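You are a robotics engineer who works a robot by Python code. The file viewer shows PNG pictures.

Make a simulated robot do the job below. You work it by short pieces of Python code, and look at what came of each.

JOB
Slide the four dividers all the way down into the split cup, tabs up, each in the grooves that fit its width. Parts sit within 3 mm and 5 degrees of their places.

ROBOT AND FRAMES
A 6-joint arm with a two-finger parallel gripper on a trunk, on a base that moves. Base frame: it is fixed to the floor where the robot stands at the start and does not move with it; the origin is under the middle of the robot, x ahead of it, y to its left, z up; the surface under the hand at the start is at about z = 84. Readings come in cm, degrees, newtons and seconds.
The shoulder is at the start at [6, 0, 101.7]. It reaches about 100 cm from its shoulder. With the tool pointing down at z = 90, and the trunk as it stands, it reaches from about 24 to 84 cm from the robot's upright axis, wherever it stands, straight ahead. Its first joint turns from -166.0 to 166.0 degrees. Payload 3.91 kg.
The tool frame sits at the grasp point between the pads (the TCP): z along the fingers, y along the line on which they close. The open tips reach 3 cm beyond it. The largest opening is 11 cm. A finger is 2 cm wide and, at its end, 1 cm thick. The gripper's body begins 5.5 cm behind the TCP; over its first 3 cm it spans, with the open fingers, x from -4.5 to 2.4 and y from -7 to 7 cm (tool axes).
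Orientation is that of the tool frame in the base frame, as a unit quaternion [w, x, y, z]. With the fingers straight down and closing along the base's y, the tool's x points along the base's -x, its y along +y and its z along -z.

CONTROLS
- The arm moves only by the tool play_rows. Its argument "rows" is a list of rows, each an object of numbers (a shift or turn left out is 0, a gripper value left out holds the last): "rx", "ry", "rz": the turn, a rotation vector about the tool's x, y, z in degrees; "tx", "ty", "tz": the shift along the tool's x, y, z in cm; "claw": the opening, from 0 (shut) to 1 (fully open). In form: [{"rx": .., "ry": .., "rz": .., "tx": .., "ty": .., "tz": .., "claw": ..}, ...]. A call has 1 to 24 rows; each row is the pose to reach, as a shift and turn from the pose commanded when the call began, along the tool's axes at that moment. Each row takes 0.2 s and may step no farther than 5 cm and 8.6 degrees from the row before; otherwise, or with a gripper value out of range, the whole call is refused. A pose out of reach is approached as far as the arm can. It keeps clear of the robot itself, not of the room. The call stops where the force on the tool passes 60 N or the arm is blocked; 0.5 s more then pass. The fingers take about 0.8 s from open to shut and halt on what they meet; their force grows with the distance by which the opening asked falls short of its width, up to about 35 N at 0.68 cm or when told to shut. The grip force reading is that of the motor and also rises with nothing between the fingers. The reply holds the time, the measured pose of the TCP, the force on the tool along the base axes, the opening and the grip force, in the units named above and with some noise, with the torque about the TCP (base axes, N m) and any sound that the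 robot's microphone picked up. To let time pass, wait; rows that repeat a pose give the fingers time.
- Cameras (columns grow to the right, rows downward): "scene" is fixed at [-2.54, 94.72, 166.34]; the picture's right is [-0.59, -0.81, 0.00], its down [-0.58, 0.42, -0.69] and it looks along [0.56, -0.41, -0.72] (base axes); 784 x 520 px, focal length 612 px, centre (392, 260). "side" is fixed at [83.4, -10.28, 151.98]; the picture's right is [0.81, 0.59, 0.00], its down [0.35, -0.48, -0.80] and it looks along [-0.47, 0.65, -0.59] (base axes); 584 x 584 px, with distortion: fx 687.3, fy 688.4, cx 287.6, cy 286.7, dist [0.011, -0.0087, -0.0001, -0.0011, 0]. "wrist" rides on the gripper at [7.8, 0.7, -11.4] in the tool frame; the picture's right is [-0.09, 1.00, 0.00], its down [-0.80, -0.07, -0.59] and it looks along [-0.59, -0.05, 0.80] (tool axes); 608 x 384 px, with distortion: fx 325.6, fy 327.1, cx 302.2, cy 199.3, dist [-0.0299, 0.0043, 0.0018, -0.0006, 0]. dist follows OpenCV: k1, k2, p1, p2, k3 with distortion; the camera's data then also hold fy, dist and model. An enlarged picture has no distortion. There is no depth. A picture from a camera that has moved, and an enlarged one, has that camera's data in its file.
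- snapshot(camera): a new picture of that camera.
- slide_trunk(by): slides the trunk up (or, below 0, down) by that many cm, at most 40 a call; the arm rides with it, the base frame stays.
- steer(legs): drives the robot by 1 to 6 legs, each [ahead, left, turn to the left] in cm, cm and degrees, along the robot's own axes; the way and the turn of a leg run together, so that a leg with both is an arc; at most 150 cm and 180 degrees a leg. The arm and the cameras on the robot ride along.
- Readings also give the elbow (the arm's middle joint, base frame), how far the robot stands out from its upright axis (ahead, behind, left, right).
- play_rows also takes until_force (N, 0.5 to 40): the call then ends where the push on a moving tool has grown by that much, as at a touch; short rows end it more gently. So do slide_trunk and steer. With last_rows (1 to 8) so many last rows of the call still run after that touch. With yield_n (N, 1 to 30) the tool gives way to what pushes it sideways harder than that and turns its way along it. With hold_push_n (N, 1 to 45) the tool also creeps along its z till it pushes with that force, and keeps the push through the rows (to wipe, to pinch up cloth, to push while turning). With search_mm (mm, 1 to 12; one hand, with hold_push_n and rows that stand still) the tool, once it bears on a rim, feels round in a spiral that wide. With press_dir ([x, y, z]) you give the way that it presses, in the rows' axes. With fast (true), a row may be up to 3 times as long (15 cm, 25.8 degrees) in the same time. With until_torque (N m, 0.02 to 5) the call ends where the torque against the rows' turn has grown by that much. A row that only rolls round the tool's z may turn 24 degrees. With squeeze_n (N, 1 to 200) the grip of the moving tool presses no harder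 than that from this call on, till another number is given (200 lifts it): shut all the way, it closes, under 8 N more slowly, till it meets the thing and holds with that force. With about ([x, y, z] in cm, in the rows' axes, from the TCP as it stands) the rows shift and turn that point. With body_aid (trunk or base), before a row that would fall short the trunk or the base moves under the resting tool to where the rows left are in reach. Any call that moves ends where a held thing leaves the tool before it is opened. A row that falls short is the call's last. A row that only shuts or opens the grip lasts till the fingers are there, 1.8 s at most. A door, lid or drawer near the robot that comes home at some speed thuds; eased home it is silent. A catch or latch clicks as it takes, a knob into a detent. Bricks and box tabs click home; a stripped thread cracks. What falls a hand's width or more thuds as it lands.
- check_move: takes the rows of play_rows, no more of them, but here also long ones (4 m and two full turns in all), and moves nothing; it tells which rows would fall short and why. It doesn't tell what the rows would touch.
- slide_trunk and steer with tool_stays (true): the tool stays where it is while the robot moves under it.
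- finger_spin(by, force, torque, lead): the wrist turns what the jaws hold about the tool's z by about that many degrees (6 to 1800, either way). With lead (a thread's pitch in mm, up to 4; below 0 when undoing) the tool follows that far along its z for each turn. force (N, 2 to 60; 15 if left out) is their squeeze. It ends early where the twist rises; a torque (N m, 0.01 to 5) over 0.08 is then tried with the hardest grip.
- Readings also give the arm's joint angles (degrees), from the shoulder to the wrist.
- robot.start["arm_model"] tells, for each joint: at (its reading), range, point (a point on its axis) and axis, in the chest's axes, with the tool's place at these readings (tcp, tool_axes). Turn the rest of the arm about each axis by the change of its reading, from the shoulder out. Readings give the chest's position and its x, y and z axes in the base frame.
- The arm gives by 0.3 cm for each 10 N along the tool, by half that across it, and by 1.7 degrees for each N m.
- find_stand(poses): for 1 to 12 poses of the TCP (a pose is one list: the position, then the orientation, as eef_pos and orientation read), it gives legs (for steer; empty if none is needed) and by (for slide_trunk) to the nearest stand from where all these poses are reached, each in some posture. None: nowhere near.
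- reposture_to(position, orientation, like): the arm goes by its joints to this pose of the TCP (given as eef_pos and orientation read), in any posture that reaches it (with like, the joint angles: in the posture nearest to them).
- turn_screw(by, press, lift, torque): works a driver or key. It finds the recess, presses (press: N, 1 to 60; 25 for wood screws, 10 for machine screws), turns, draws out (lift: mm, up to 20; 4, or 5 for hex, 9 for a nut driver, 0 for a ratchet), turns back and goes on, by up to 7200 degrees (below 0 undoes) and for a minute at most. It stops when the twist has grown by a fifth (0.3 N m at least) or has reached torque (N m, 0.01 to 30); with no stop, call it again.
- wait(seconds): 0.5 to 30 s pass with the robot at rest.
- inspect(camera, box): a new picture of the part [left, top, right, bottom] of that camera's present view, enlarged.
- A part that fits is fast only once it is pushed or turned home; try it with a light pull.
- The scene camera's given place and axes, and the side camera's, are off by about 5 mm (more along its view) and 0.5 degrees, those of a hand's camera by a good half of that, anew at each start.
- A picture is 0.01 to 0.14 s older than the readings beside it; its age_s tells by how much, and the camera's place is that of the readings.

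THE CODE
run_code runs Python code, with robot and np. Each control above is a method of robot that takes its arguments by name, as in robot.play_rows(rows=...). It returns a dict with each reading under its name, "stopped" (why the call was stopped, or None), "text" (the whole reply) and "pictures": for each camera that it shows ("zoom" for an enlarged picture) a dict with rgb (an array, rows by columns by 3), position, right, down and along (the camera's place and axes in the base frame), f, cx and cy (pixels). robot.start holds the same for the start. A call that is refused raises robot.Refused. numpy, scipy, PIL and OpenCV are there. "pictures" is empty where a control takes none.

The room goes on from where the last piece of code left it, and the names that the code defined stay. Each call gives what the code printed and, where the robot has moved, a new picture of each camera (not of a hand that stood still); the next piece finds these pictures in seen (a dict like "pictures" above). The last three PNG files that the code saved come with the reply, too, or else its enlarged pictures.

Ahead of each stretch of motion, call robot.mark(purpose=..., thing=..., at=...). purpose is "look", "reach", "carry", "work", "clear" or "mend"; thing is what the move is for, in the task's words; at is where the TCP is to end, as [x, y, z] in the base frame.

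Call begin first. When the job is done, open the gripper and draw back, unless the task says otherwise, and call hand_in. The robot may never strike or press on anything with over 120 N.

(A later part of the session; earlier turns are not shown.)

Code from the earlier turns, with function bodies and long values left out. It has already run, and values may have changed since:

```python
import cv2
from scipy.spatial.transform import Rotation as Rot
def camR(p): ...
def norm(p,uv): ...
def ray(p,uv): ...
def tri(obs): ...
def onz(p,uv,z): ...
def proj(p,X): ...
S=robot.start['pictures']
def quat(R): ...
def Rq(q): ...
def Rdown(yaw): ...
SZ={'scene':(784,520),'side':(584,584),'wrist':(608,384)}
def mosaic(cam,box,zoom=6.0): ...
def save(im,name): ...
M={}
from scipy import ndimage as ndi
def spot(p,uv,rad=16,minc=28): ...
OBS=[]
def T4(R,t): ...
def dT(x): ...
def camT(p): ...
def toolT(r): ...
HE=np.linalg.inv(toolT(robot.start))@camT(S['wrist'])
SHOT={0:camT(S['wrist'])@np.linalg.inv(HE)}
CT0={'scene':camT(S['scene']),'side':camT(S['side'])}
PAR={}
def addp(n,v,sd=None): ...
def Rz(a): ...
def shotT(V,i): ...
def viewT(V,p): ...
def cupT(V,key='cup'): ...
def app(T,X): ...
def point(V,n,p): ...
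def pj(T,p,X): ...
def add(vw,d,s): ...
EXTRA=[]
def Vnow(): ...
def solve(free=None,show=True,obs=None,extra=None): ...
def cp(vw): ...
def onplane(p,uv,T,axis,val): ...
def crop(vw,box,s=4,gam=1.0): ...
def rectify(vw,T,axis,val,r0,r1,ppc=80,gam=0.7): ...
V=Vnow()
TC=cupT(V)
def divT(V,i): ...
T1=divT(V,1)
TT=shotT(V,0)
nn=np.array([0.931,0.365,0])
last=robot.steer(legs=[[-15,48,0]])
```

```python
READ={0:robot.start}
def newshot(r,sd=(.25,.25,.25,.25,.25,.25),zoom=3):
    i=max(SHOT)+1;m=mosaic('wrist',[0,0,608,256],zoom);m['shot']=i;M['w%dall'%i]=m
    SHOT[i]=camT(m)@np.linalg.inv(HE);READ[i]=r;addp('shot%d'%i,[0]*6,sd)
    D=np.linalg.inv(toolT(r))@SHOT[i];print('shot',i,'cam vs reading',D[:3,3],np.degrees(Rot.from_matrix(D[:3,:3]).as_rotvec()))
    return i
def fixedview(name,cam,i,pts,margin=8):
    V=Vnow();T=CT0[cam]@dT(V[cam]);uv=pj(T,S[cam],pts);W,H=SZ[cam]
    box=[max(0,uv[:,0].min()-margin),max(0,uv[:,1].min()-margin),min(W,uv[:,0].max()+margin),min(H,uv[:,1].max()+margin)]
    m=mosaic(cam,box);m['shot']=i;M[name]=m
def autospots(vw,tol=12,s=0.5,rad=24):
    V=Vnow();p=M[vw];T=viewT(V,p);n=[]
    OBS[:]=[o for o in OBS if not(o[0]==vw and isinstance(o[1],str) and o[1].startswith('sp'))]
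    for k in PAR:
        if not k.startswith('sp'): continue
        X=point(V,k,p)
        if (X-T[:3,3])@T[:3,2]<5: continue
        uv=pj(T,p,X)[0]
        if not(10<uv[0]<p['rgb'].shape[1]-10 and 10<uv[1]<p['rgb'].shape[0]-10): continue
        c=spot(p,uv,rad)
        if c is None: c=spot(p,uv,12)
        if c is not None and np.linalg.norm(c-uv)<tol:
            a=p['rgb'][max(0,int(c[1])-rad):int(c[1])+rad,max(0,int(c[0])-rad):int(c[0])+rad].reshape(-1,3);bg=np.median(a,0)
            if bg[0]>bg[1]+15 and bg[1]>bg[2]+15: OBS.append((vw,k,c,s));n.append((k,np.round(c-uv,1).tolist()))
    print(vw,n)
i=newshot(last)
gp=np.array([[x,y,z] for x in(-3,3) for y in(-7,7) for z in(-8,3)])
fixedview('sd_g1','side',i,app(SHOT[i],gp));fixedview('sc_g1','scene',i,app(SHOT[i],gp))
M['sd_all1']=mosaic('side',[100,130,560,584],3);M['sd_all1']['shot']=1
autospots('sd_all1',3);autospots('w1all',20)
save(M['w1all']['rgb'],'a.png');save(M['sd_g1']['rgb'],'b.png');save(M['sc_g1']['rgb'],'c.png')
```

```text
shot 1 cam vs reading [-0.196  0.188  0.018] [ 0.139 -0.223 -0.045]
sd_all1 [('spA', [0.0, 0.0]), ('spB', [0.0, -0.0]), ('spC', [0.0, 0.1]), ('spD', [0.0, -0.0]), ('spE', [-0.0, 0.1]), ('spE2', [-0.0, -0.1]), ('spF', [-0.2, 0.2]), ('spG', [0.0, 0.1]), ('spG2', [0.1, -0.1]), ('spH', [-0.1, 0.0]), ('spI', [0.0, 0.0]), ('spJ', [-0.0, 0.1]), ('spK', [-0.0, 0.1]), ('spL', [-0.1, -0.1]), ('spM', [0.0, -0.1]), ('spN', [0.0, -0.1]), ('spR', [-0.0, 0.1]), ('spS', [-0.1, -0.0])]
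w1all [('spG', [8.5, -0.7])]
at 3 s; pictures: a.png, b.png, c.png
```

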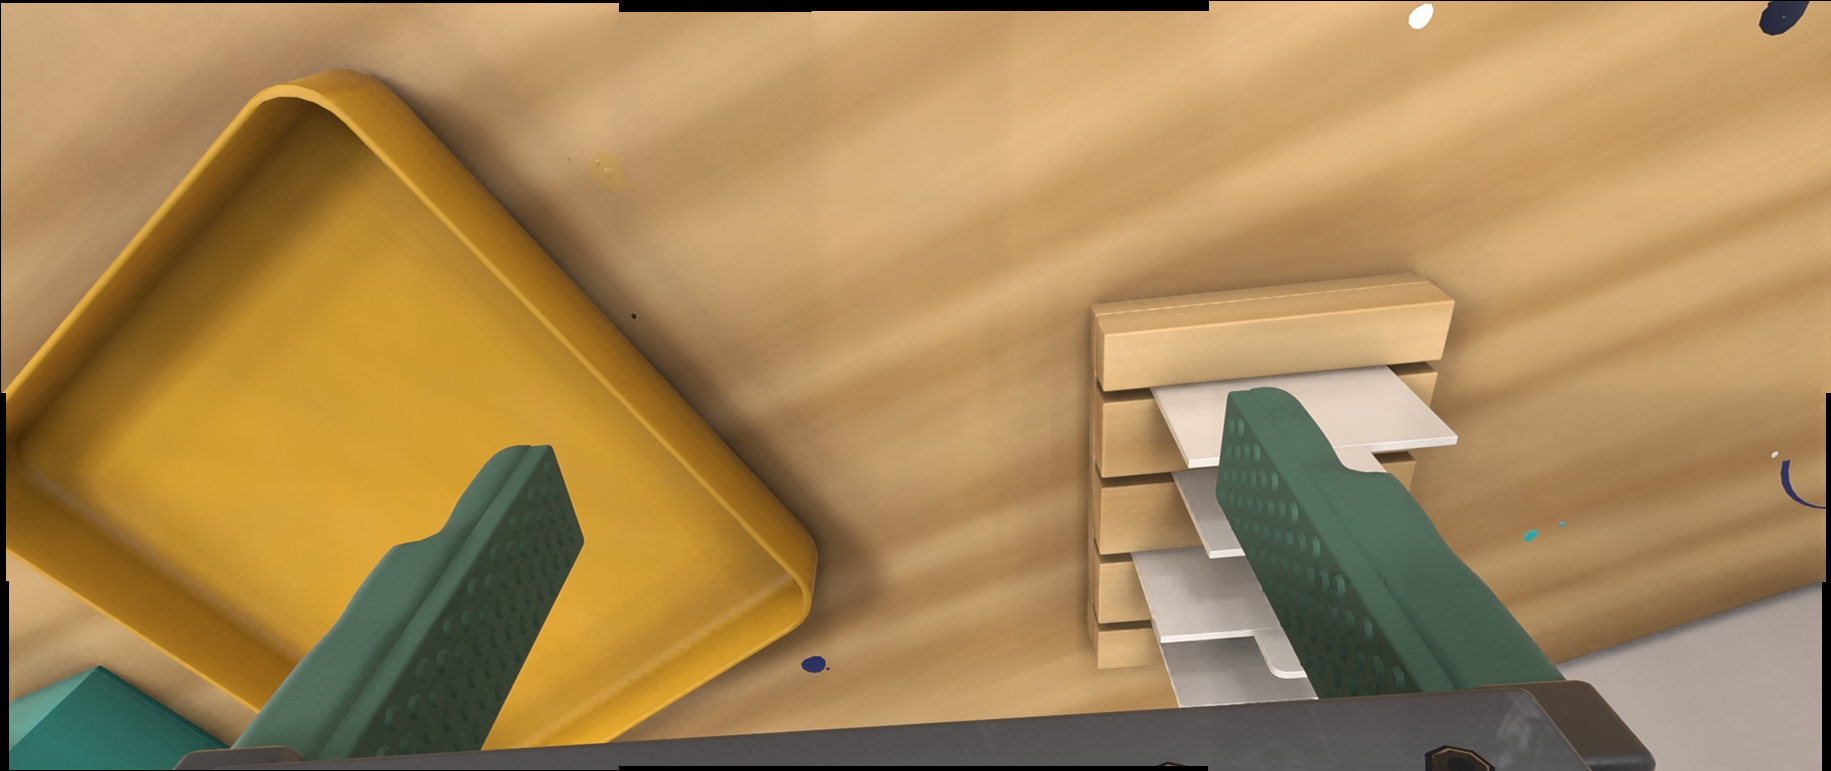

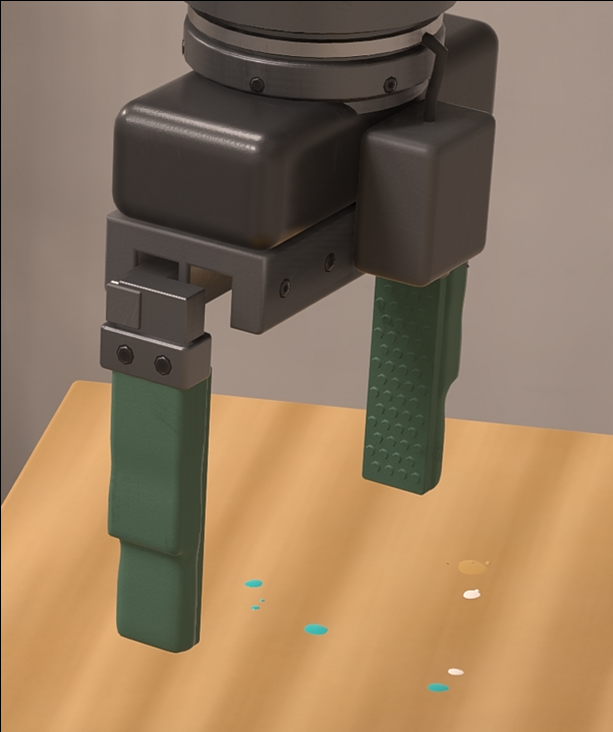

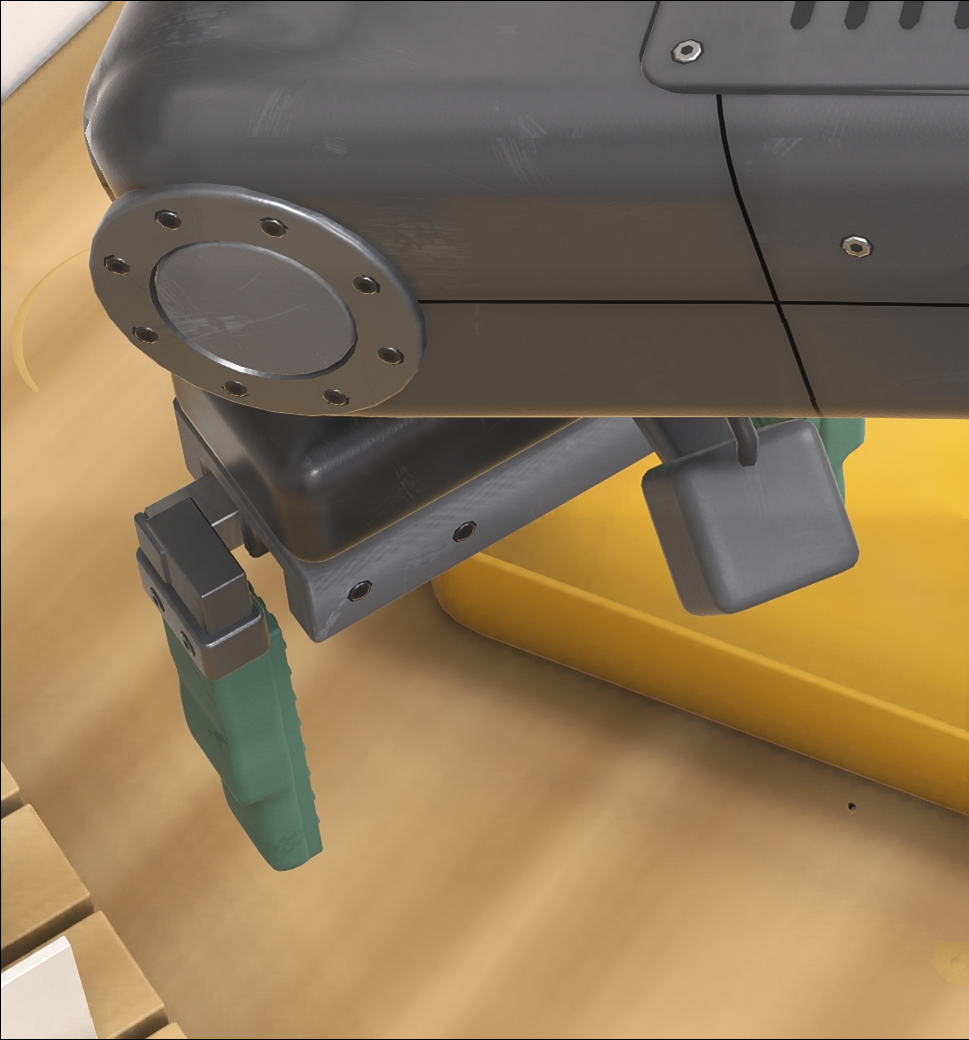

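```python
def chestT(r): 
    u,s,vt=np.linalg.svd(np.array(r['chest axes']).T);return T4(u@vt,r['chest position'])
def show(T): return np.r_[T[:3,3],np.degrees(Rot.from_matrix(T[:3,:3]).as_rotvec())]
a=np.linalg.inv(chestT(robot.start))@camT(S['wrist']);b=np.linalg.inv(chestT(last))@camT(M['w1all'])
print(a[:3,3],b[:3,3],show(np.linalg.inv(a)@b));print(seen['wrist']['position'],M['w1all']['position'])
am=robot.start['arm_model'];Tm=chestT(robot.start)@T4(np.array(am['tool_axes']).T,am['tcp'])
print('HE from arm model',np.linalg.inv(Tm)@camT(S['wrist']))
def newspot(k,lst):
    for vw,uv in lst:
        c=spot(M[vw],uv,20)
        if c is None: c=spot(M[vw],uv,12)
        if c is None or np.linalg.norm(c-uv)>3: print('miss',k,vw,c);continue
        if 'sp'+k not in PAR: addp('sp'+k,onz(cp(vw),c,Vnow()['zt'][0])[:2])
        OBS.append((vw,'sp'+k,c,0.5))
newspot('T',[('sc_all',(892,917)),('sc_g1',(851,806)),('w1all',(633,316))])
newspot('U',[('sd_rack',(765,176)),('w1all',(1774,454))])
newspot('V',[('sd_rack',(42,247))]);add('w1all',{'spV':(1420.5,16)},1)
newspot('C',[('w1all',(813,664))]);newspot('G2',[('w1all',(1562,524))])
newspot('W',[('sd_rack',(448,71))]);newspot('X',[('sd_rack',(277,22))])
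OBS[:]=[o for o in OBS if o[0]!='sd_all1']
for v in ('sd_rack','sc_rack','sc_cup','sd_cup','w0'): autospots(v,3,0.6,30)
add('w1all',{('div',1,-1,-1):(1188,460),('div',1,1,-1):(1189,467),('div',1,-1,1):(1457,436),('div',1,1,1):(1456,444),('div',2,1,-1):(1210,558),('div',3,1,-1):(1162,642),('cup','s',1,0):(100,665)},1.2)
add('sd_g1',{('screw',-1,-1):(286,288),('screw',-1,-2):(330,262),('tip',-1,1):(423,495),('tip',1,1):(362,479),('tip',-1,-1):(200,643)},1.2)
add('sc_g1',{('screw',1,1):(361,591),('screw',1,2):(465,531),('tip',1,1):(323,852)},1.2)
PAR['shot0'][2][:]=[.1]*3+[.15]*3
solve()
```

```text
[39.197 29.522 17.927] [39.452 29.525 17.86 ] [ 0.025  0.164  0.204 -0.005 -0.118 -0.064]
[ 24.67  77.22 119.5 ] [ 24.67  77.22 119.5 ]
HE from arm model [[ -0.087  -0.801  -0.592   7.835]
 [  0.996  -0.069  -0.052   0.973]
 [  0.001  -0.594   0.804 -11.322]
 [  0.      0.      0.      1.   ]]
sd_rack [('spE', [0.1, 0.2]), ('spE2', [0.1, 0.2]), ('spF', [0.2, 0.4]), ('spG', [0.3, 0.5]), ('spG2', [0.3, 0.3]), ('spU', [-0.0, -0.0]), ('spV', [-0.0, 0.0]), ('spW', [-0.0, -0.0]), ('spX', [-0.0, 0.0])]
sc_rack [('spC', [0.6, 0.7]), ('spD', [0.4, 0.6]), ('spE', [0.3, 0.6]), ('spE2', [0.6, 0.4]), ('spF', [0.2, 0.4]), ('spG', [0.1, 0.2]), ('spG2', [0.2, 0.3])]
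sc_cup [('spI', [0.2, 0.5]), ('spJ', [0.2, 0.5]), ('spK', [0.2, 0.6]), ('spL', [0.5, 0.6]), ('spM', [0.5, 0.5]), ('spN', [0.4, 0.5]), ('spO', [0.3, 0.5]), ('spP', [0.3, 0.4]), ('spQ', [0.1, 0.4]), ('spR', [0.4, 0.6])]
sd_cup [('spS', [0.3, 0.3])]
w0 [('spQ', [0.3, 0.5])]
rms 0.38115372240272294 457
scene [-0.274  0.034 -0.217  0.316 -0.013 -0.096] +- [0.187 0.14  0.378 0.047 0.079 0.08 ]
side [ 0.239 -0.113  0.098  0.123  0.091 -0.016] +- [0.15  0.118 0.301 0.025 0.091 0.068]
wrist [ 0.332 -0.043  0.141 -0.321 -0.02  -0.075] +- [0.012 0.057 0.093 0.06  0.054 0.055]
shot0 [ 0.013  0.008  0.009 -0.042  0.108  0.013] +- [0.091 0.094 0.09  0.049 0.06  0.105]
zt [84.105] +- [0.159]
grip [ 2.335  4.576  2.509 -6.386  0.974  2.995  5.555] +- [0.016 0.02  0.013 0.097 0.01  0.092 0.023]
cup [52.282 32.09  17.767] +- [0.096 0.095 0.128]
cupd [11.508  2.995  5.519  7.723  1.9    3.   ] +- [ 0.048  0.016  0.025  0.034 50.    50.   ]
d1 [39.9   88.921  0.66   8.247] +- [0.137 0.23  0.185 0.038]
d2 [43.481 88.965  0.819  6.354] +- [0.136 0.23  0.253 0.034]
d3 [47.047 89.02   0.85   9.223] +- [0.136 0.23  0.194 0.043]
d4 [50.637 89.07   0.785  7.313] +- [0.138 0.231 0.238 0.038]
dd [8.497 0.253] +- [0.036 0.012]
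shot1 [ 0.008 -0.262 -0.015 -0.115  0.161 -0.005] +- [0.129 0.186 0.091 0.05  0.066 0.107]
at 3 s; pictures: none, as the robot has not moved
```

```python
for k in M: M[k]['cx']-=.5;M[k]['cy']-=.5
_mos=mosaic
def mosaic(cam,box,zoom=6.0):
    m=_mos(cam,box,zoom);m['cx']-=.5;m['cy']-=.5;return m
from scipy.spatial.transform import Slerp
def mkrows(T0,Ts,claws=None):
    rows=[];Ti=np.linalg.inv(T0)
    for j,T in enumerate(Ts):
        v=show(Ti@T);r=dict(zip(('tx','ty','tz','rx','ry','rz'),[round(float(a),4) for a in v]))
        if claws is not None: r['claw']=round(float(claws[j]),4)
        rows.append(r)
    return rows
def ease(n,a=0.3,b=0.35):
    t=(np.arange(2000)+.5)/2000;v=np.ones_like(t)
    if a>0: v*=np.sin(np.pi/2*np.clip(t/a,0,1))
    if b>0: v*=np.sin(np.pi/2*np.clip((1-t)/b,0,1))
    s=np.r_[0,np.cumsum(v)];s/=s[-1];return np.interp(np.arange(1,n+1)/n,np.linspace(0,1,2001),s)
def bez(P,n=400):
    from math import comb
    P=np.array(P,float);t=np.linspace(0,1,n)[:,None];m=len(P)-1
    return sum(comb(m,i)*(1-t)**(m-i)*t**i*P[i] for i in range(m+1))
def along(C,s):
    L=np.r_[0,np.cumsum(np.linalg.norm(np.diff(C,axis=0),axis=1))];return np.c_[[np.interp(s*L[-1],L,C[:,k]) for k in range(3)]].T
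def slerp(Ra,Rb,s): return Slerp([0,1],Rot.from_matrix([Ra,Rb]))(np.clip(s,0,1)).as_matrix()
def steps(T0,Ts):
    d=np.array([show(np.linalg.inv(a)@b) for a,b in zip([T0]+list(Ts[:-1]),Ts)]);return np.linalg.norm(d[:,:3],axis=1),np.linalg.norm(d[:,3:],axis=1)
def graspT(i,dz=0):
    V=Vnow();d=V['d%d'%i];return T4(Rdown(90+d[2]),[d[0],d[1],V['zt'][0]+V['dd'][0]+0.25+3+dz])
T0=shotT(Vnow(),1);Tg=graspT(2,3.8);n=16;s=ease(n)
p0,p1=T0[:3,3],Tg[:3,3]
Ts=[T4(R,p) for R,p in zip(slerp(T0[:3,:3],Tg[:3,:3],s),along(bez([p0,p1+[0,0,6],p1]),s))]
rows=mkrows(T0,Ts,1+(2/11-1)*np.clip(s*1.15,0,1));print(steps(T0,Ts))
c=robot.check_move(rows=rows);print(c['text'])
robot.mark(purpose='reach',thing='narrowest divider',at=[round(float(a),1) for a in graspT(2)[:3,3]])
last=robot.play_rows(rows=rows);print(last['text'],Tg[:3,3])
```

```text
(array([0.267, 0.773, 1.196, 1.493, 1.631, 1.646, 1.646, 1.646, 1.646, 1.646, 1.64 , 1.561, 1.36 , 1.056, 0.669, 0.229]), array([1.208, 3.494, 5.411, 6.752, 7.378, 7.446, 7.446, 7.446, 7.446, 7.446, 7.425, 7.071, 6.171, 4.788, 3.031, 1.038]))
every row is in reach
time_s: 7.3
eef_pos: [43.27, 89.05, 99.71]
orientation: [0.001, 0.712, -0.702, -0.001]
force: [0.6, 0.1, 0.5]
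wrist_torque: [-0.02, 0.03, -0.01]
opening: 1.99
gripper_force: 0.1
joint angles: [-44.1, 53.3, 0.0, 46.5, 0.2, 80.2, -46.9]
elbow: [13.64, 69.42, 131.27]
joints allow a turn about the tool's z of: [220.0, -120.0]
trunk travel left (down, up): [-43.2, 10.8]
robot x, y, heading: [-14.56, 47.79, -0.2]
stands out: [63.7, 28.0, 51.3, 28.0]
chest position: [-14.65, 47.9, 101.74]
chest axes: [[1.0, -0.003, -0.0013], [0.003, 1.0, -0.0016], [0.0013, 0.0016, 1.0]] [43.481 88.965 99.652]
at 7 s; pictures: scene, wrist, side
```

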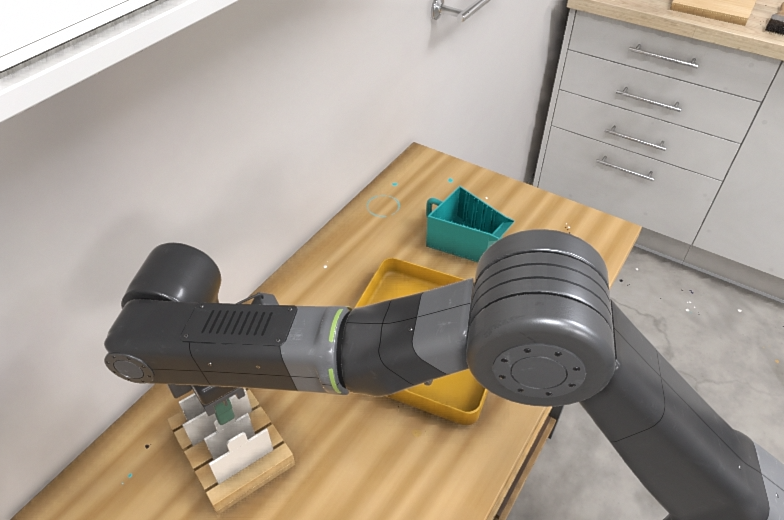

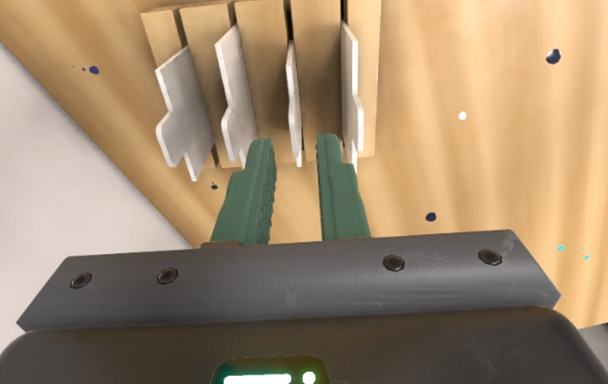

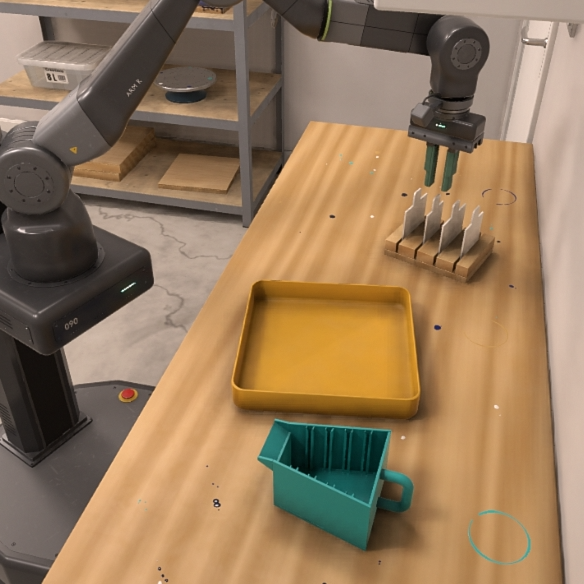

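```python
PAR['shot1'][2][:]=[.12]*3+[.15]*3
SD=[.12]*3+[.15]*3
i=newshot(last,SD)
M['w2']=mosaic('wrist',[140,10,385,195]);M['w2']['shot']=i
gp2=np.array([[x,y,z] for x in(-3,3) for y in(-7,7) for z in(-8,14)])
fixedview('sd_g2','side',i,app(SHOT[i],gp2));fixedview('sc_g2','scene',i,app(SHOT[i],gp2))
autospots('w2all',20,0.5,30)
save(M['w2']['rgb'],'a.png');save(M['sd_g2']['rgb'],'b.png');save(M['sc_g2']['rgb'],'c.png')
```

```text
shot 2 cam vs reading [-0.162 -0.02  -0.014] [-0.001 -0.239  0.101]
w2all [('spE', [8.6, 11.3]), ('spF', [-1.0, -5.5]), ('spV', [-1.6, 10.7])]
at 7 s; pictures: a.png, b.png, c.png
```

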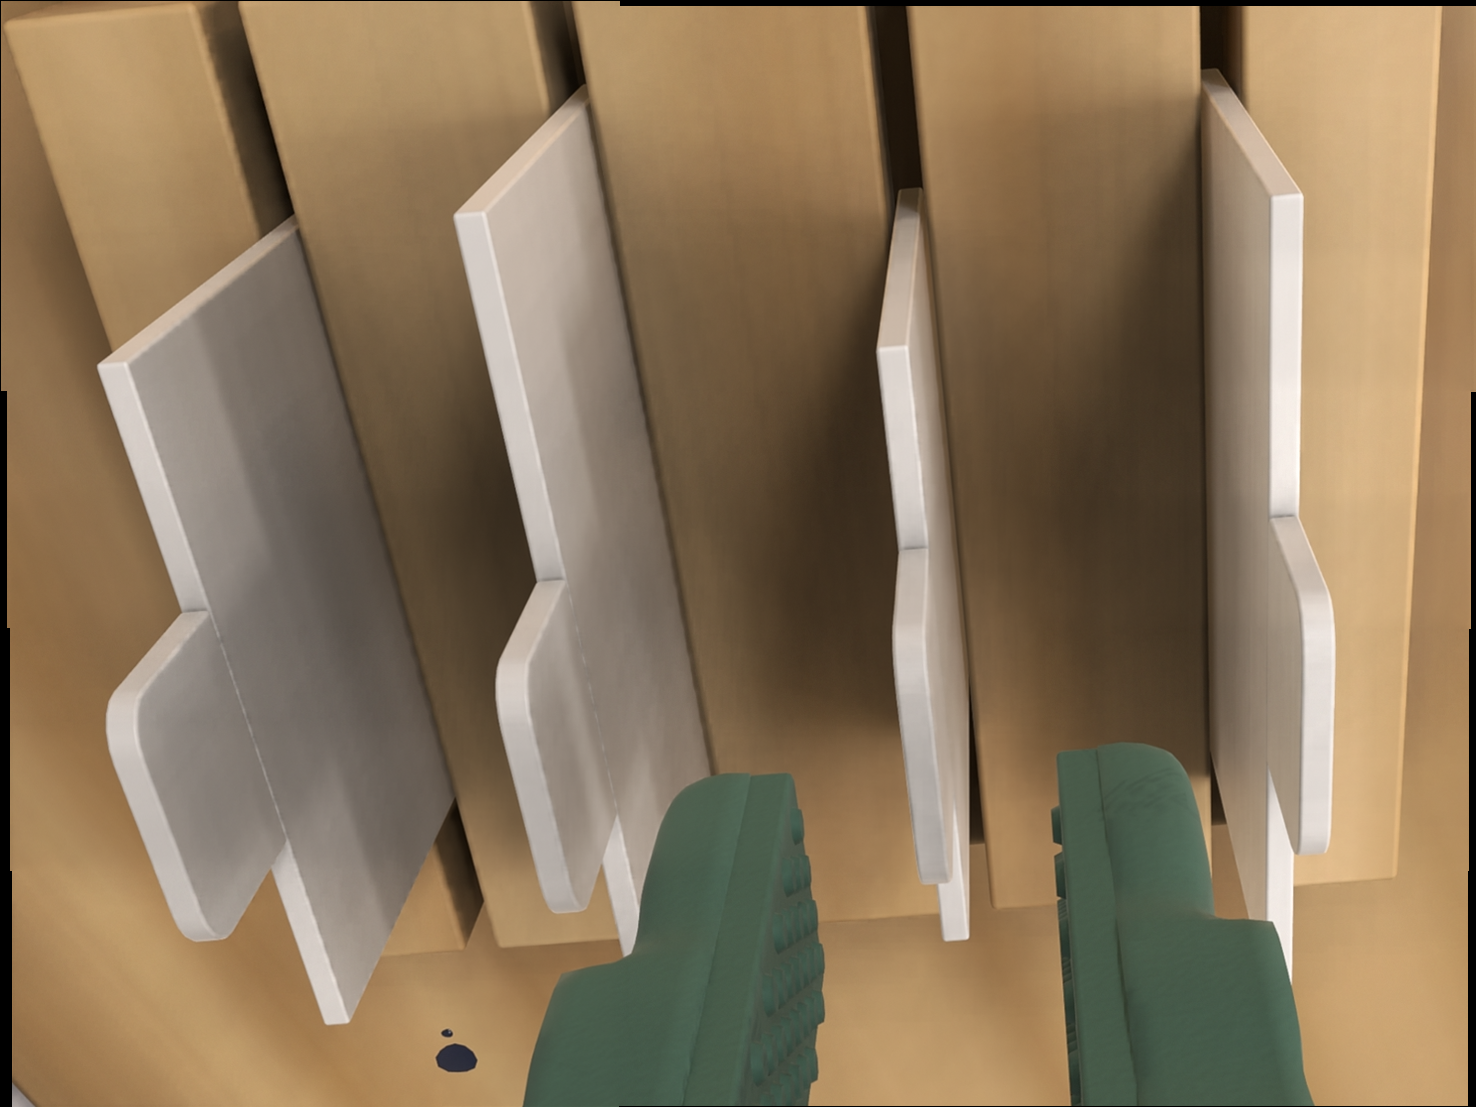

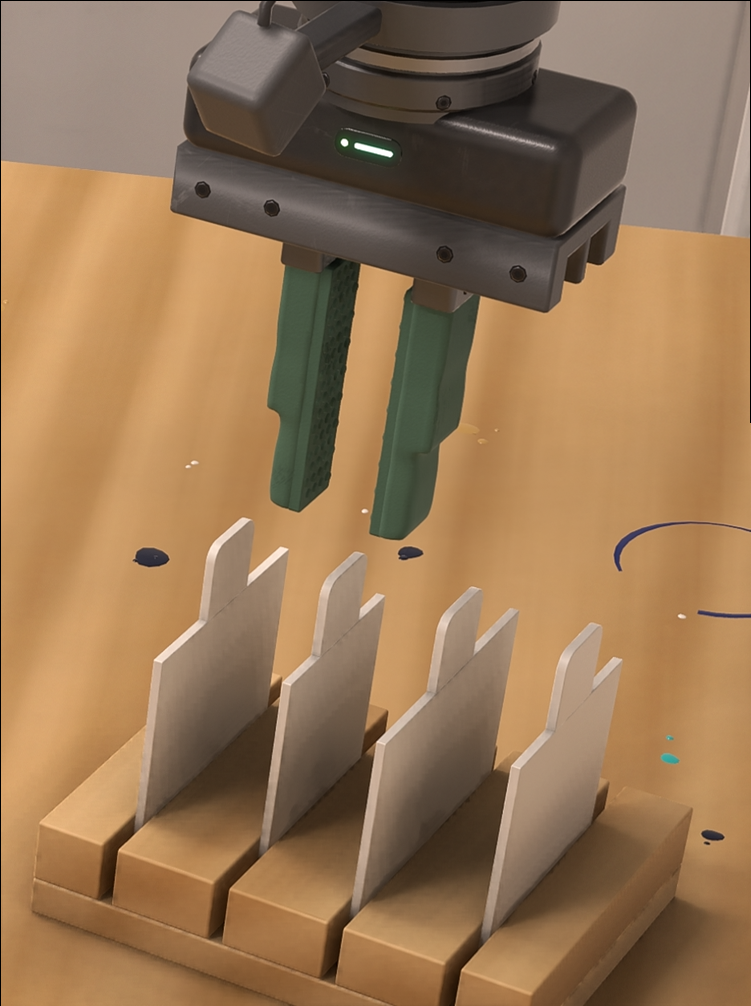

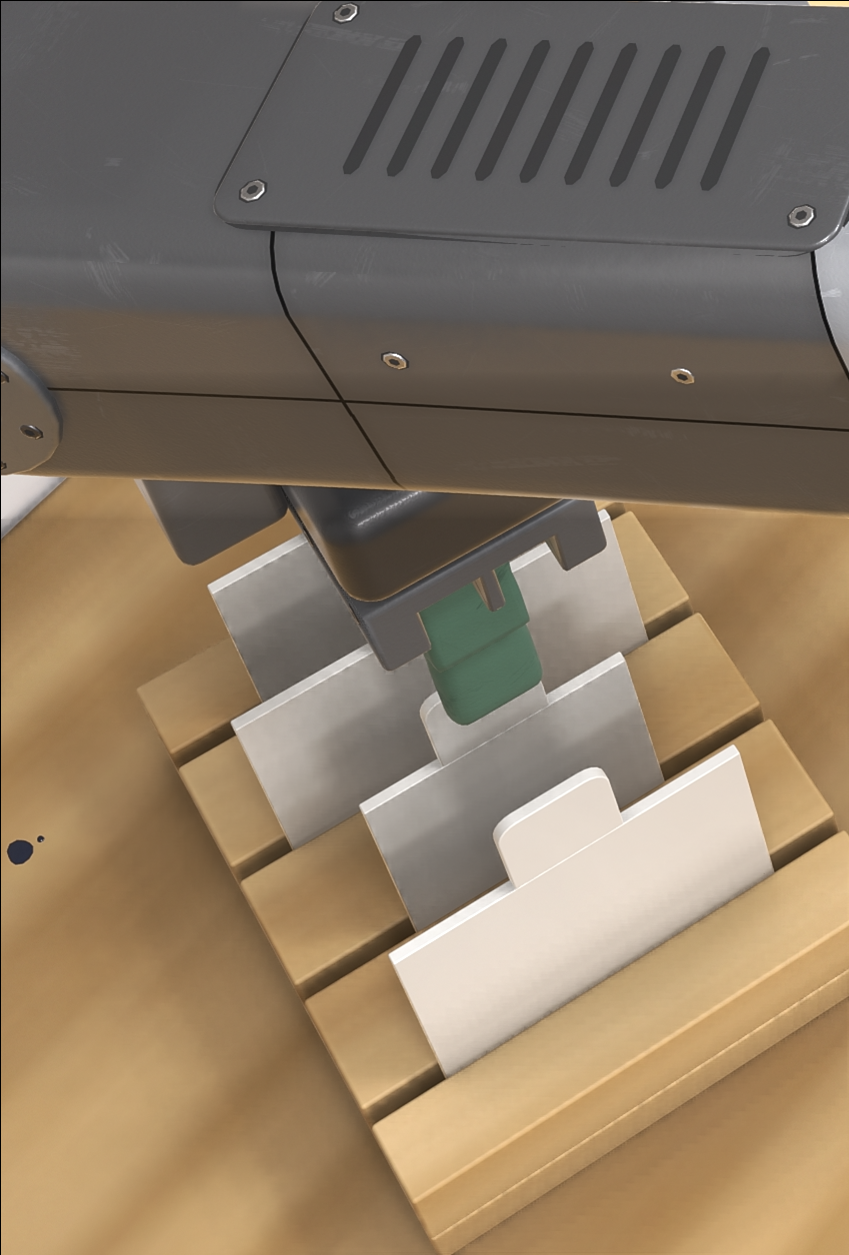

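```python
addp('dd2',[7.35,1.28])
_point=point
def point(V,n,p):
    if not isinstance(n,str) and n[0] in('divb','divt'):
        d=V['d%d'%n[1]];y=n[3]*(d[3]/2 if n[0]=='divb' else V['dd2'][1]);z=-V['dd2'][0] if n[0]=='divb' else 0
        return Rz(d[2])@np.array([n[2]*V['dd'][1]/2,y,z])+[d[0],d[1],V['zt'][0]+V['dd'][0]]
    return _point(V,n,p)
add('w2',{('div',4,1,-1):(98,365),('div',4,-1,-1):(127,363),('div',4,1,1):(324,1024),('div',4,-1,1):(349,1023),('div',3,1,-1):(454,214),('div',3,-1,-1):(484,212),
('div',2,1,-1):(877,348),('div',2,-1,-1):(908,346),('div',2,1,1):(943,940),('div',2,-1,1):(969,939),('div',1,1,-1):(1271,195),('div',1,-1,-1):(1303,194),
('divt',4,1,-1):(183,612),('divt',4,-1,-1):(208,610),('divt',3,1,-1):(537,580),('divt',3,-1,-1):(564,579),('divt',2,1,-1):(899,549),('divt',2,-1,-1):(927,548),('divt',1,1,-1):(1269,517),('divt',1,-1,-1):(1298,516),
('divb',2,1,-1):(900,189),('divb',2,-1,-1):(920,188),('divb',1,-1,-1):(1218,69)},1.5)
add('sd_g2',{('screw',1,1):(202,189),('screw',1,2):(271,208),('screw',1,-2):(445,254),('screw',1,-1):(518,274)},1.0)
newspot('Y',[('sd_g1',(316,629))]);newspot('Y2',[('sd_g1',(254,584))]);newspot('Y3',[('sd_all',(695,259))])
solve(show=False);autospots('w2all',15,0.7,36);solve()
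V=Vnow();Tn=shotT(V,2);print(show(np.linalg.inv(Tn)@graspT(2)),Tn[:3,3])
```

```text
w2all [('spE', [0.3, 0.3]), ('spE2', [0.8, 0.6]), ('spF', [1.0, 0.8]), ('spV', [0.3, 0.1]), ('spY', [1.6, 0.4]), ('spY3', [2.5, 1.5])]
rms 0.37520025861858275 543
scene [-0.396  0.143 -0.588  0.346 -0.02  -0.074] +- [0.108 0.108 0.203 0.04  0.058 0.058]
side [ 0.252 -0.136 -0.148  0.128  0.103 -0.004] +- [0.131 0.105 0.22  0.022 0.066 0.05 ]
wrist [ 0.336 -0.037  0.088 -0.282 -0.046 -0.075] +- [0.011 0.056 0.081 0.054 0.05  0.051]
shot0 [ 0.015  0.031  0.021 -0.031  0.083  0.025] +- [0.077 0.093 0.065 0.046 0.056 0.075]
zt [83.999] +- [0.121]
grip [ 2.341  4.594  2.52  -6.413  0.977  3.002  5.576] +- [0.013 0.013 0.009 0.094 0.009 0.092 0.015]
cup [52.3   32.12  17.746] +- [0.079 0.09  0.104]
cupd [11.552  3.006  5.538  7.759  1.9    3.   ] +- [ 0.03   0.013  0.018  0.024 50.    50.   ]
d1 [39.884 89.175  0.634  8.287] +- [0.078 0.093 0.147 0.024]
d2 [43.48  89.228  0.806  6.364] +- [0.078 0.093 0.144 0.02 ]
d3 [47.076 89.275  0.834  9.255] +- [0.079 0.093 0.151 0.027]
d4 [50.676 89.333  0.69   7.329] +- [0.081 0.094 0.139 0.022]
dd [8.541 0.27 ] +- [0.022 0.006]
shot1 [ 0.055 -0.049 -0.002 -0.107  0.133  0.007] +- [0.073 0.077 0.065 0.046 0.061 0.076]
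shot2 [ 0.052 -0.059 -0.013 -0.024  0.059 -0.06 ] +- [0.092 0.078 0.067 0.052 0.07  0.077]
dd2 [7.087 1.285] +- [0.072 0.008]
[-0.053 -0.146  3.946  0.187  0.181 -0.037] [43.347 89.161 99.736]
at 7 s; pictures: none, as the robot has not moved
```

```python
def descend_grip(Tn,Tg):
    n=5;s=ease(n,0.3,0.5);sl=np.clip(s*1.6,0,1)
    Ts=[T4(R,np.r_[Tn[:2,3]+(Tg[:2,3]-Tn[:2,3])*a,Tn[2,3]+(Tg[2,3]-Tn[2,3])*b]) for R,a,b in zip(slerp(Tn[:3,:3],Tg[:3,:3],sl),sl,s)]
    rows=mkrows(Tn,Ts);rows.append(dict(rows[-1],claw=0.0))
    return robot.play_rows(rows=rows)
last=descend_grip(Tn,graspT(2));print(last['text'])
```

```text
time_s: 9.2
eef_pos: [43.27, 89.06, 95.75]
orientation: [0.001, 0.712, -0.703, 0.002]
force: [-0.3, 0.7, 0.5]
wrist_torque: [-0.01, 0.06, -0.09]
opening: 0.2
gripper_force: 34.7
joint angles: [-44.2, 55.4, 0.0, 49.1, -0.2, 75.7, -46.6]
elbow: [14.49, 70.28, 130.26]
joints allow a turn about the tool's z of: [220.0, -120.0]
trunk travel left (down, up): [-43.2, 10.8]
robot x, y, heading: [-14.56, 47.79, -0.2]
stands out: [63.7, 28.0, 51.6, 28.0]
chest position: [-14.64, 47.9, 101.74]
chest axes: [[1.0, -0.003, -0.0013], [0.003, 1.0, -0.0017], [0.0013, 0.0017, 1.0]]
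at 9 s; pictures: scene, wrist, side
```

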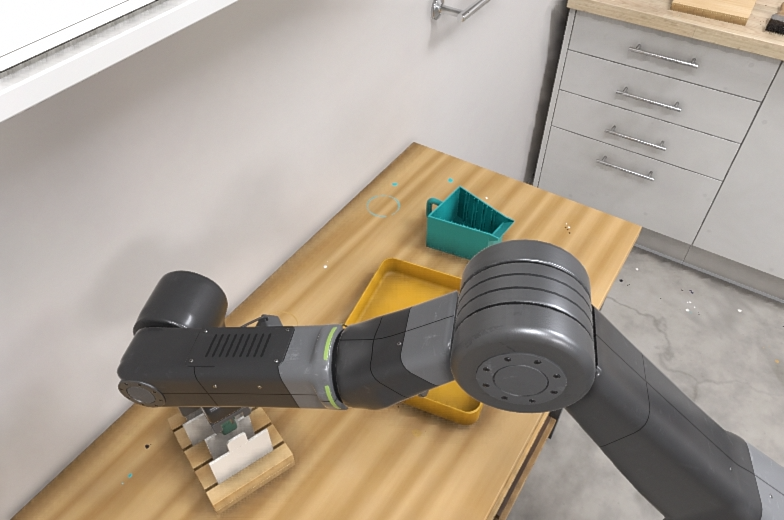

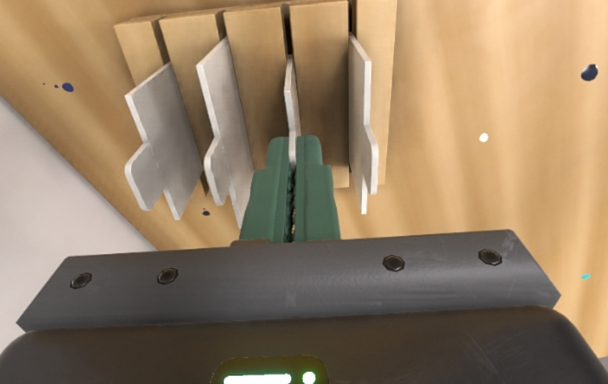

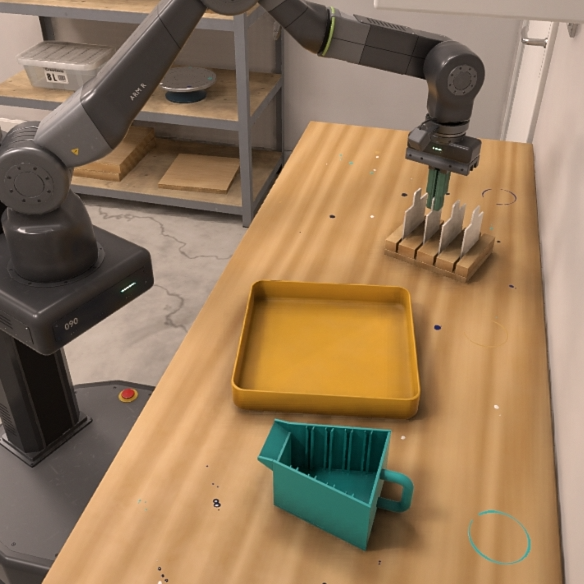

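```python
i=newshot(last,SD)
M['w3']=mosaic('wrist',[110,10,400,230]);M['w3']['shot']=i
fixedview('sd_g3','side',i,app(SHOT[i],gp2))
autospots('w3all',25,0.7,40)
# edge model
addp('cupe',[0.29,2.544,2.195,0.19,0.44,2.83,0.2,0.28,0.3])  # wall(v), u1, pitch, groove half, rib outer half, rib face v at g1, rib top drop, back wall, floor
def seg(V,e,p):
    if e[0]=='c':
        L,a,b,H=V['cupd'][:4];t,u1,du,gi,go,rv,rd,tb,fl=V['cupe'];k=(b-a)/L;ty=e[1];s=e[2]
        if ty=='rimo': A,B=[0,s*a,H],[L,s*b,H]
        elif ty=='rimi': A,B=[0.2,s*(a+.2*k-t),H],[L-.4,s*(b-.4*k-t),H]
        elif ty=='bot': A,B=[0,s*a,0],[L,s*b,0]
        elif ty=='backo': A,B=[L,s*1.0,H],[L,s*(b-.4),H]
        elif ty=='backi': A,B=[L-tb,s*.2,H],[L-tb,s*(b-.4),H]
        elif ty=='vh': A,B=[L,s*b,0.3],[L,s*b,H-.3]
        elif ty=='vs': A,B=[0,s*a,0.2],[0,s*a,e[3]]
        elif ty=='fbot': A,B=[0,-a,0],[0,a,0]
        elif ty=='rib':
            g,sd,io,z0=e[3:];u=u1+g*du+sd*(gi if io=='i' else go);v=s*(rv+g*du*k);A,B=[u,v,z0],[u,v,H-1.0]
        return app(cupT(V,p.get('cupkey','cup')),np.array([A,B],float))
    if e[0]=='h':  # held divider: key, corner A, corner B  (sx along width, sy across, z 0=shoulder 1=bottom)
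        T=shotT(V,p['shot'])@heldT(V,e[1]);w=V['d'+e[1][1]][3]/2;t=V['dd'][1]/2;h=V['dd2'][0]
        return app(T,np.array([[c[0]*w,c[1]*t,c[2]*h] for c in e[2:4]]))
    if e[0]=='p': return np.array([point(V,e[1],p),point(V,e[2],p)])
def heldT(V,key): return T4(np.eye(3),[0,0,3.25])@dT(V[key])
EDG=[]
def findedge(vw,e,w=5,lo=0.08,hi=0.92,sig=0.5,T=None):
    V=Vnow();p=M[vw];a,b=pj(viewT(V,p),p,seg(V,e,p));Ln=np.linalg.norm(b-a);d=(b-a)/Ln;nrm=np.array([-d[1],d[0]])
    if 'fl' not in p: p['fl']=cv2.GaussianBlur(p['rgb'].astype(np.float32),(0,0),0.6)
    N=int(np.clip(Ln*(hi-lo)/6,5,40));ts=np.linspace(lo,hi,N)*Ln;os_=np.arange(-w-1,w+1.01,0.25)
    prof=0
    for q in(-2,-1,0,1,2):
        G=(a+(ts[:,None,None]+q)*d+os_[None,:,None]*nrm).astype(np.float32);prof=prof+cv2.remap(p['fl'],G[...,0],G[...,1],cv2.INTER_CUBIC)/5
    g=np.linalg.norm(prof[:,8:]-prof[:,:-8],axis=2);oo=os_[4:-4];g=ndi.gaussian_filter1d(g,1.5,axis=1);j=g.argmax(1);ok=(j>0)&(j<len(oo)-1)&(g.max(1)>4);o=oo[j]
    if ok.sum()<max(4,N*.4): return None
    best=None;idx=np.where(ok)[0]
    for x in idx:
        for y in idx:
            if y-x<N/4: continue
            c=np.polyfit(ts[[x,y]],o[[x,y]],1);inl=ok&(abs(np.polyval(c,ts)-o)<0.6)
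            if best is None or inl.sum()>best.sum(): best=inl
    if best is None or best.sum()<max(4,N*.4): return None
    c=np.polyfit(ts[best],o[best],1);tt=ts[best][[0,-1]]
    return (vw,e,a+tt[:,None]*d+np.polyval(c,tt)[:,None]*nrm,sig)
def edges(vw,es,w=5,**k):
    miss=[]
    for e in es:
        EDG[:]=[x for x in EDG if not(x[0]==vw and x[1]==e)];r=findedge(vw,e,w,**k)
        if r is None: miss.append(e)
        else: EDG.append(r)
    if miss: print(vw,'missed',miss)
def eres(lst):
    def fn(V,gT):
        out=[np.zeros(0)]
        for vw,e,P,s in lst:
            a,b=pj(gT(vw),M[vw],seg(V,e,M[vw]));d=(b-a)/np.linalg.norm(b-a);out.append((P-a)@np.array([-d[1],d[0]])/s)
        return np.concatenate(out)
    return fn
EXTRA[:]=[eres(EDG)]
def ereport(th=1.0,views=None):
    V=Vnow()
    for x in EDG:
        if views and x[0] not in views: continue
        r=eres([x])(V,lambda vw:viewT(V,M[vw]))*x[3]
        if abs(r).max()>th: print('  edge',x[0],x[1],r)
rim=[('c',t,s) for t in('rimo','rimi','backo','backi') for s in(-1,1)]
def ribs(s,z0): return [('c','rib',s,g,sd,io,z0) for g in range(4) for sd in(-1,1) for io in 'io']
edges('w0',rim+[('c','fbot',0)],3)
edges('sd_cup',rim+[('c','bot',-1),('c','vs',-1,5.5)],3);edges('sd_cup',ribs(1,3.),2.5,sig=0.8)
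edges('sc_cup',rim+[('c','bot',1),('c','vh',1),('c','fbot',0),('c','vs',1,5.),('c','vs',-1,2.)],2.5);edges('sc_cup',ribs(-1,3.),2.5,sig=0.8)
solve();ereport()
save(M['w3']['rgb'],'a.png');save(M['sd_g3']['rgb'],'b.png')
```

```text
shot 3 cam vs reading [-0.005 -0.102 -0.098] [-0.012 -0.054  0.078]
w3all [('spE', [-4.2, -2.2]), ('spE2', [-4.4, -2.3]), ('spF', [-2.3, 0.1]), ('spV', [0.4, 0.1]), ('spY3', [0.9, -0.8])]
w0 missed [('c', 'rimi', -1)]
sd_cup missed [('c', 'rib', 1, 0, -1, 'i', 3.0), ('c', 'rib', 1, 0, -1, 'o', 3.0), ('c', 'rib', 1, 0, 1, 'i', 3.0), ('c', 'rib', 1, 0, 1, 'o', 3.0), ('c', 'rib', 1, 1, -1, 'i', 3.0), ('c', 'rib', 1, 1, -1, 'o', 3.0), ('c', 'rib', 1, 1, 1, 'i', 3.0), ('c', 'rib', 1, 1, 1, 'o', 3.0), ('c', 'rib', 1, 2, -1, 'i', 3.0), ('c', 'rib', 1, 2, -1, 'o', 3.0), ('c', 'rib', 1, 2, 1, 'i', 3.0), ('c', 'rib', 1, 2, 1, 'o', 3.0), ('c', 'rib', 1, 3, -1, 'o', 3.0), ('c', 'rib', 1, 3, 1, 'i', 3.0)]
sc_cup missed [('c', 'rib', -1, 0, -1, 'o', 3.0), ('c', 'rib', -1, 0, 1, 'i', 3.0), ('c', 'rib', -1, 0, 1, 'o', 3.0), ('c', 'rib', -1, 1, -1, 'o', 3.0), ('c', 'rib', -1, 1, 1, 'i', 3.0), ('c', 'rib', -1, 2, -1, 'o', 3.0), ('c', 'rib', -1, 2, 1, 'i', 3.0), ('c', 'rib', -1, 3, -1, 'o', 3.0), ('c', 'rib', -1, 3, 1, 'i', 3.0)]
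rms 0.409615448766557 648
scene [-0.407  0.12  -0.545  0.341 -0.004 -0.067] +- [0.097 0.1   0.185 0.033 0.054 0.053]
side [ 0.256 -0.134 -0.132  0.136  0.098  0.017] +- [0.125 0.1   0.209 0.019 0.059 0.046]
wrist [ 0.336 -0.04   0.089 -0.288 -0.046 -0.073] +- [0.011 0.056 0.08  0.051 0.049 0.05 ]
shot0 [ 0.021  0.036  0.009 -0.022  0.088  0.045] +- [0.074 0.093 0.058 0.044 0.054 0.067]
zt [84.021] +- [0.114]
grip [ 2.344  4.593  2.519 -6.412  0.978  3.002  5.575] +- [0.012 0.012 0.009 0.094 0.009 0.092 0.014]
cup [52.285 32.114 17.72 ] +- [0.075 0.089 0.076]
cupd [11.559  3.015  5.56   7.761  1.9    3.   ] +- [ 0.024  0.007  0.012  0.017 50.    50.   ]
d1 [39.892 89.147  0.619  8.283] +- [0.066 0.076 0.144 0.023]
d2 [43.487 89.199  0.789  6.361] +- [0.066 0.076 0.14  0.019]
d3 [47.081 89.244  0.824  9.25 ] +- [0.067 0.076 0.148 0.026]
d4 [50.679 89.301  0.678  7.326] +- [0.069 0.077 0.136 0.021]
dd [8.538 0.27 ] +- [0.02  0.006]
shot1 [ 0.042 -0.069 -0.017 -0.101  0.149  0.021] +- [0.064 0.065 0.058 0.045 0.058 0.069]
shot2 [ 0.077 -0.068 -0.027 -0.036  0.068 -0.046] +- [0.075 0.066 0.058 0.049 0.067 0.069]
dd2 [7.086 1.284] +- [0.071 0.008]
shot3 [-0.036  0.014  0.047 -0.03   0.046 -0.054] +- [0.077 0.072 0.061 0.101 0.121 0.078]
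cupe [0.288 2.52  2.2   0.187 0.449 2.944 0.2   0.293 0.3  ] +- [ 0.005 28.867  0.009 28.867 28.867  0.029 50.     0.005 50.   ]
  edge sd_cup ('c', 'backo', -1) [0.877 1.033]
at 9 s; pictures: a.png, b.png
```

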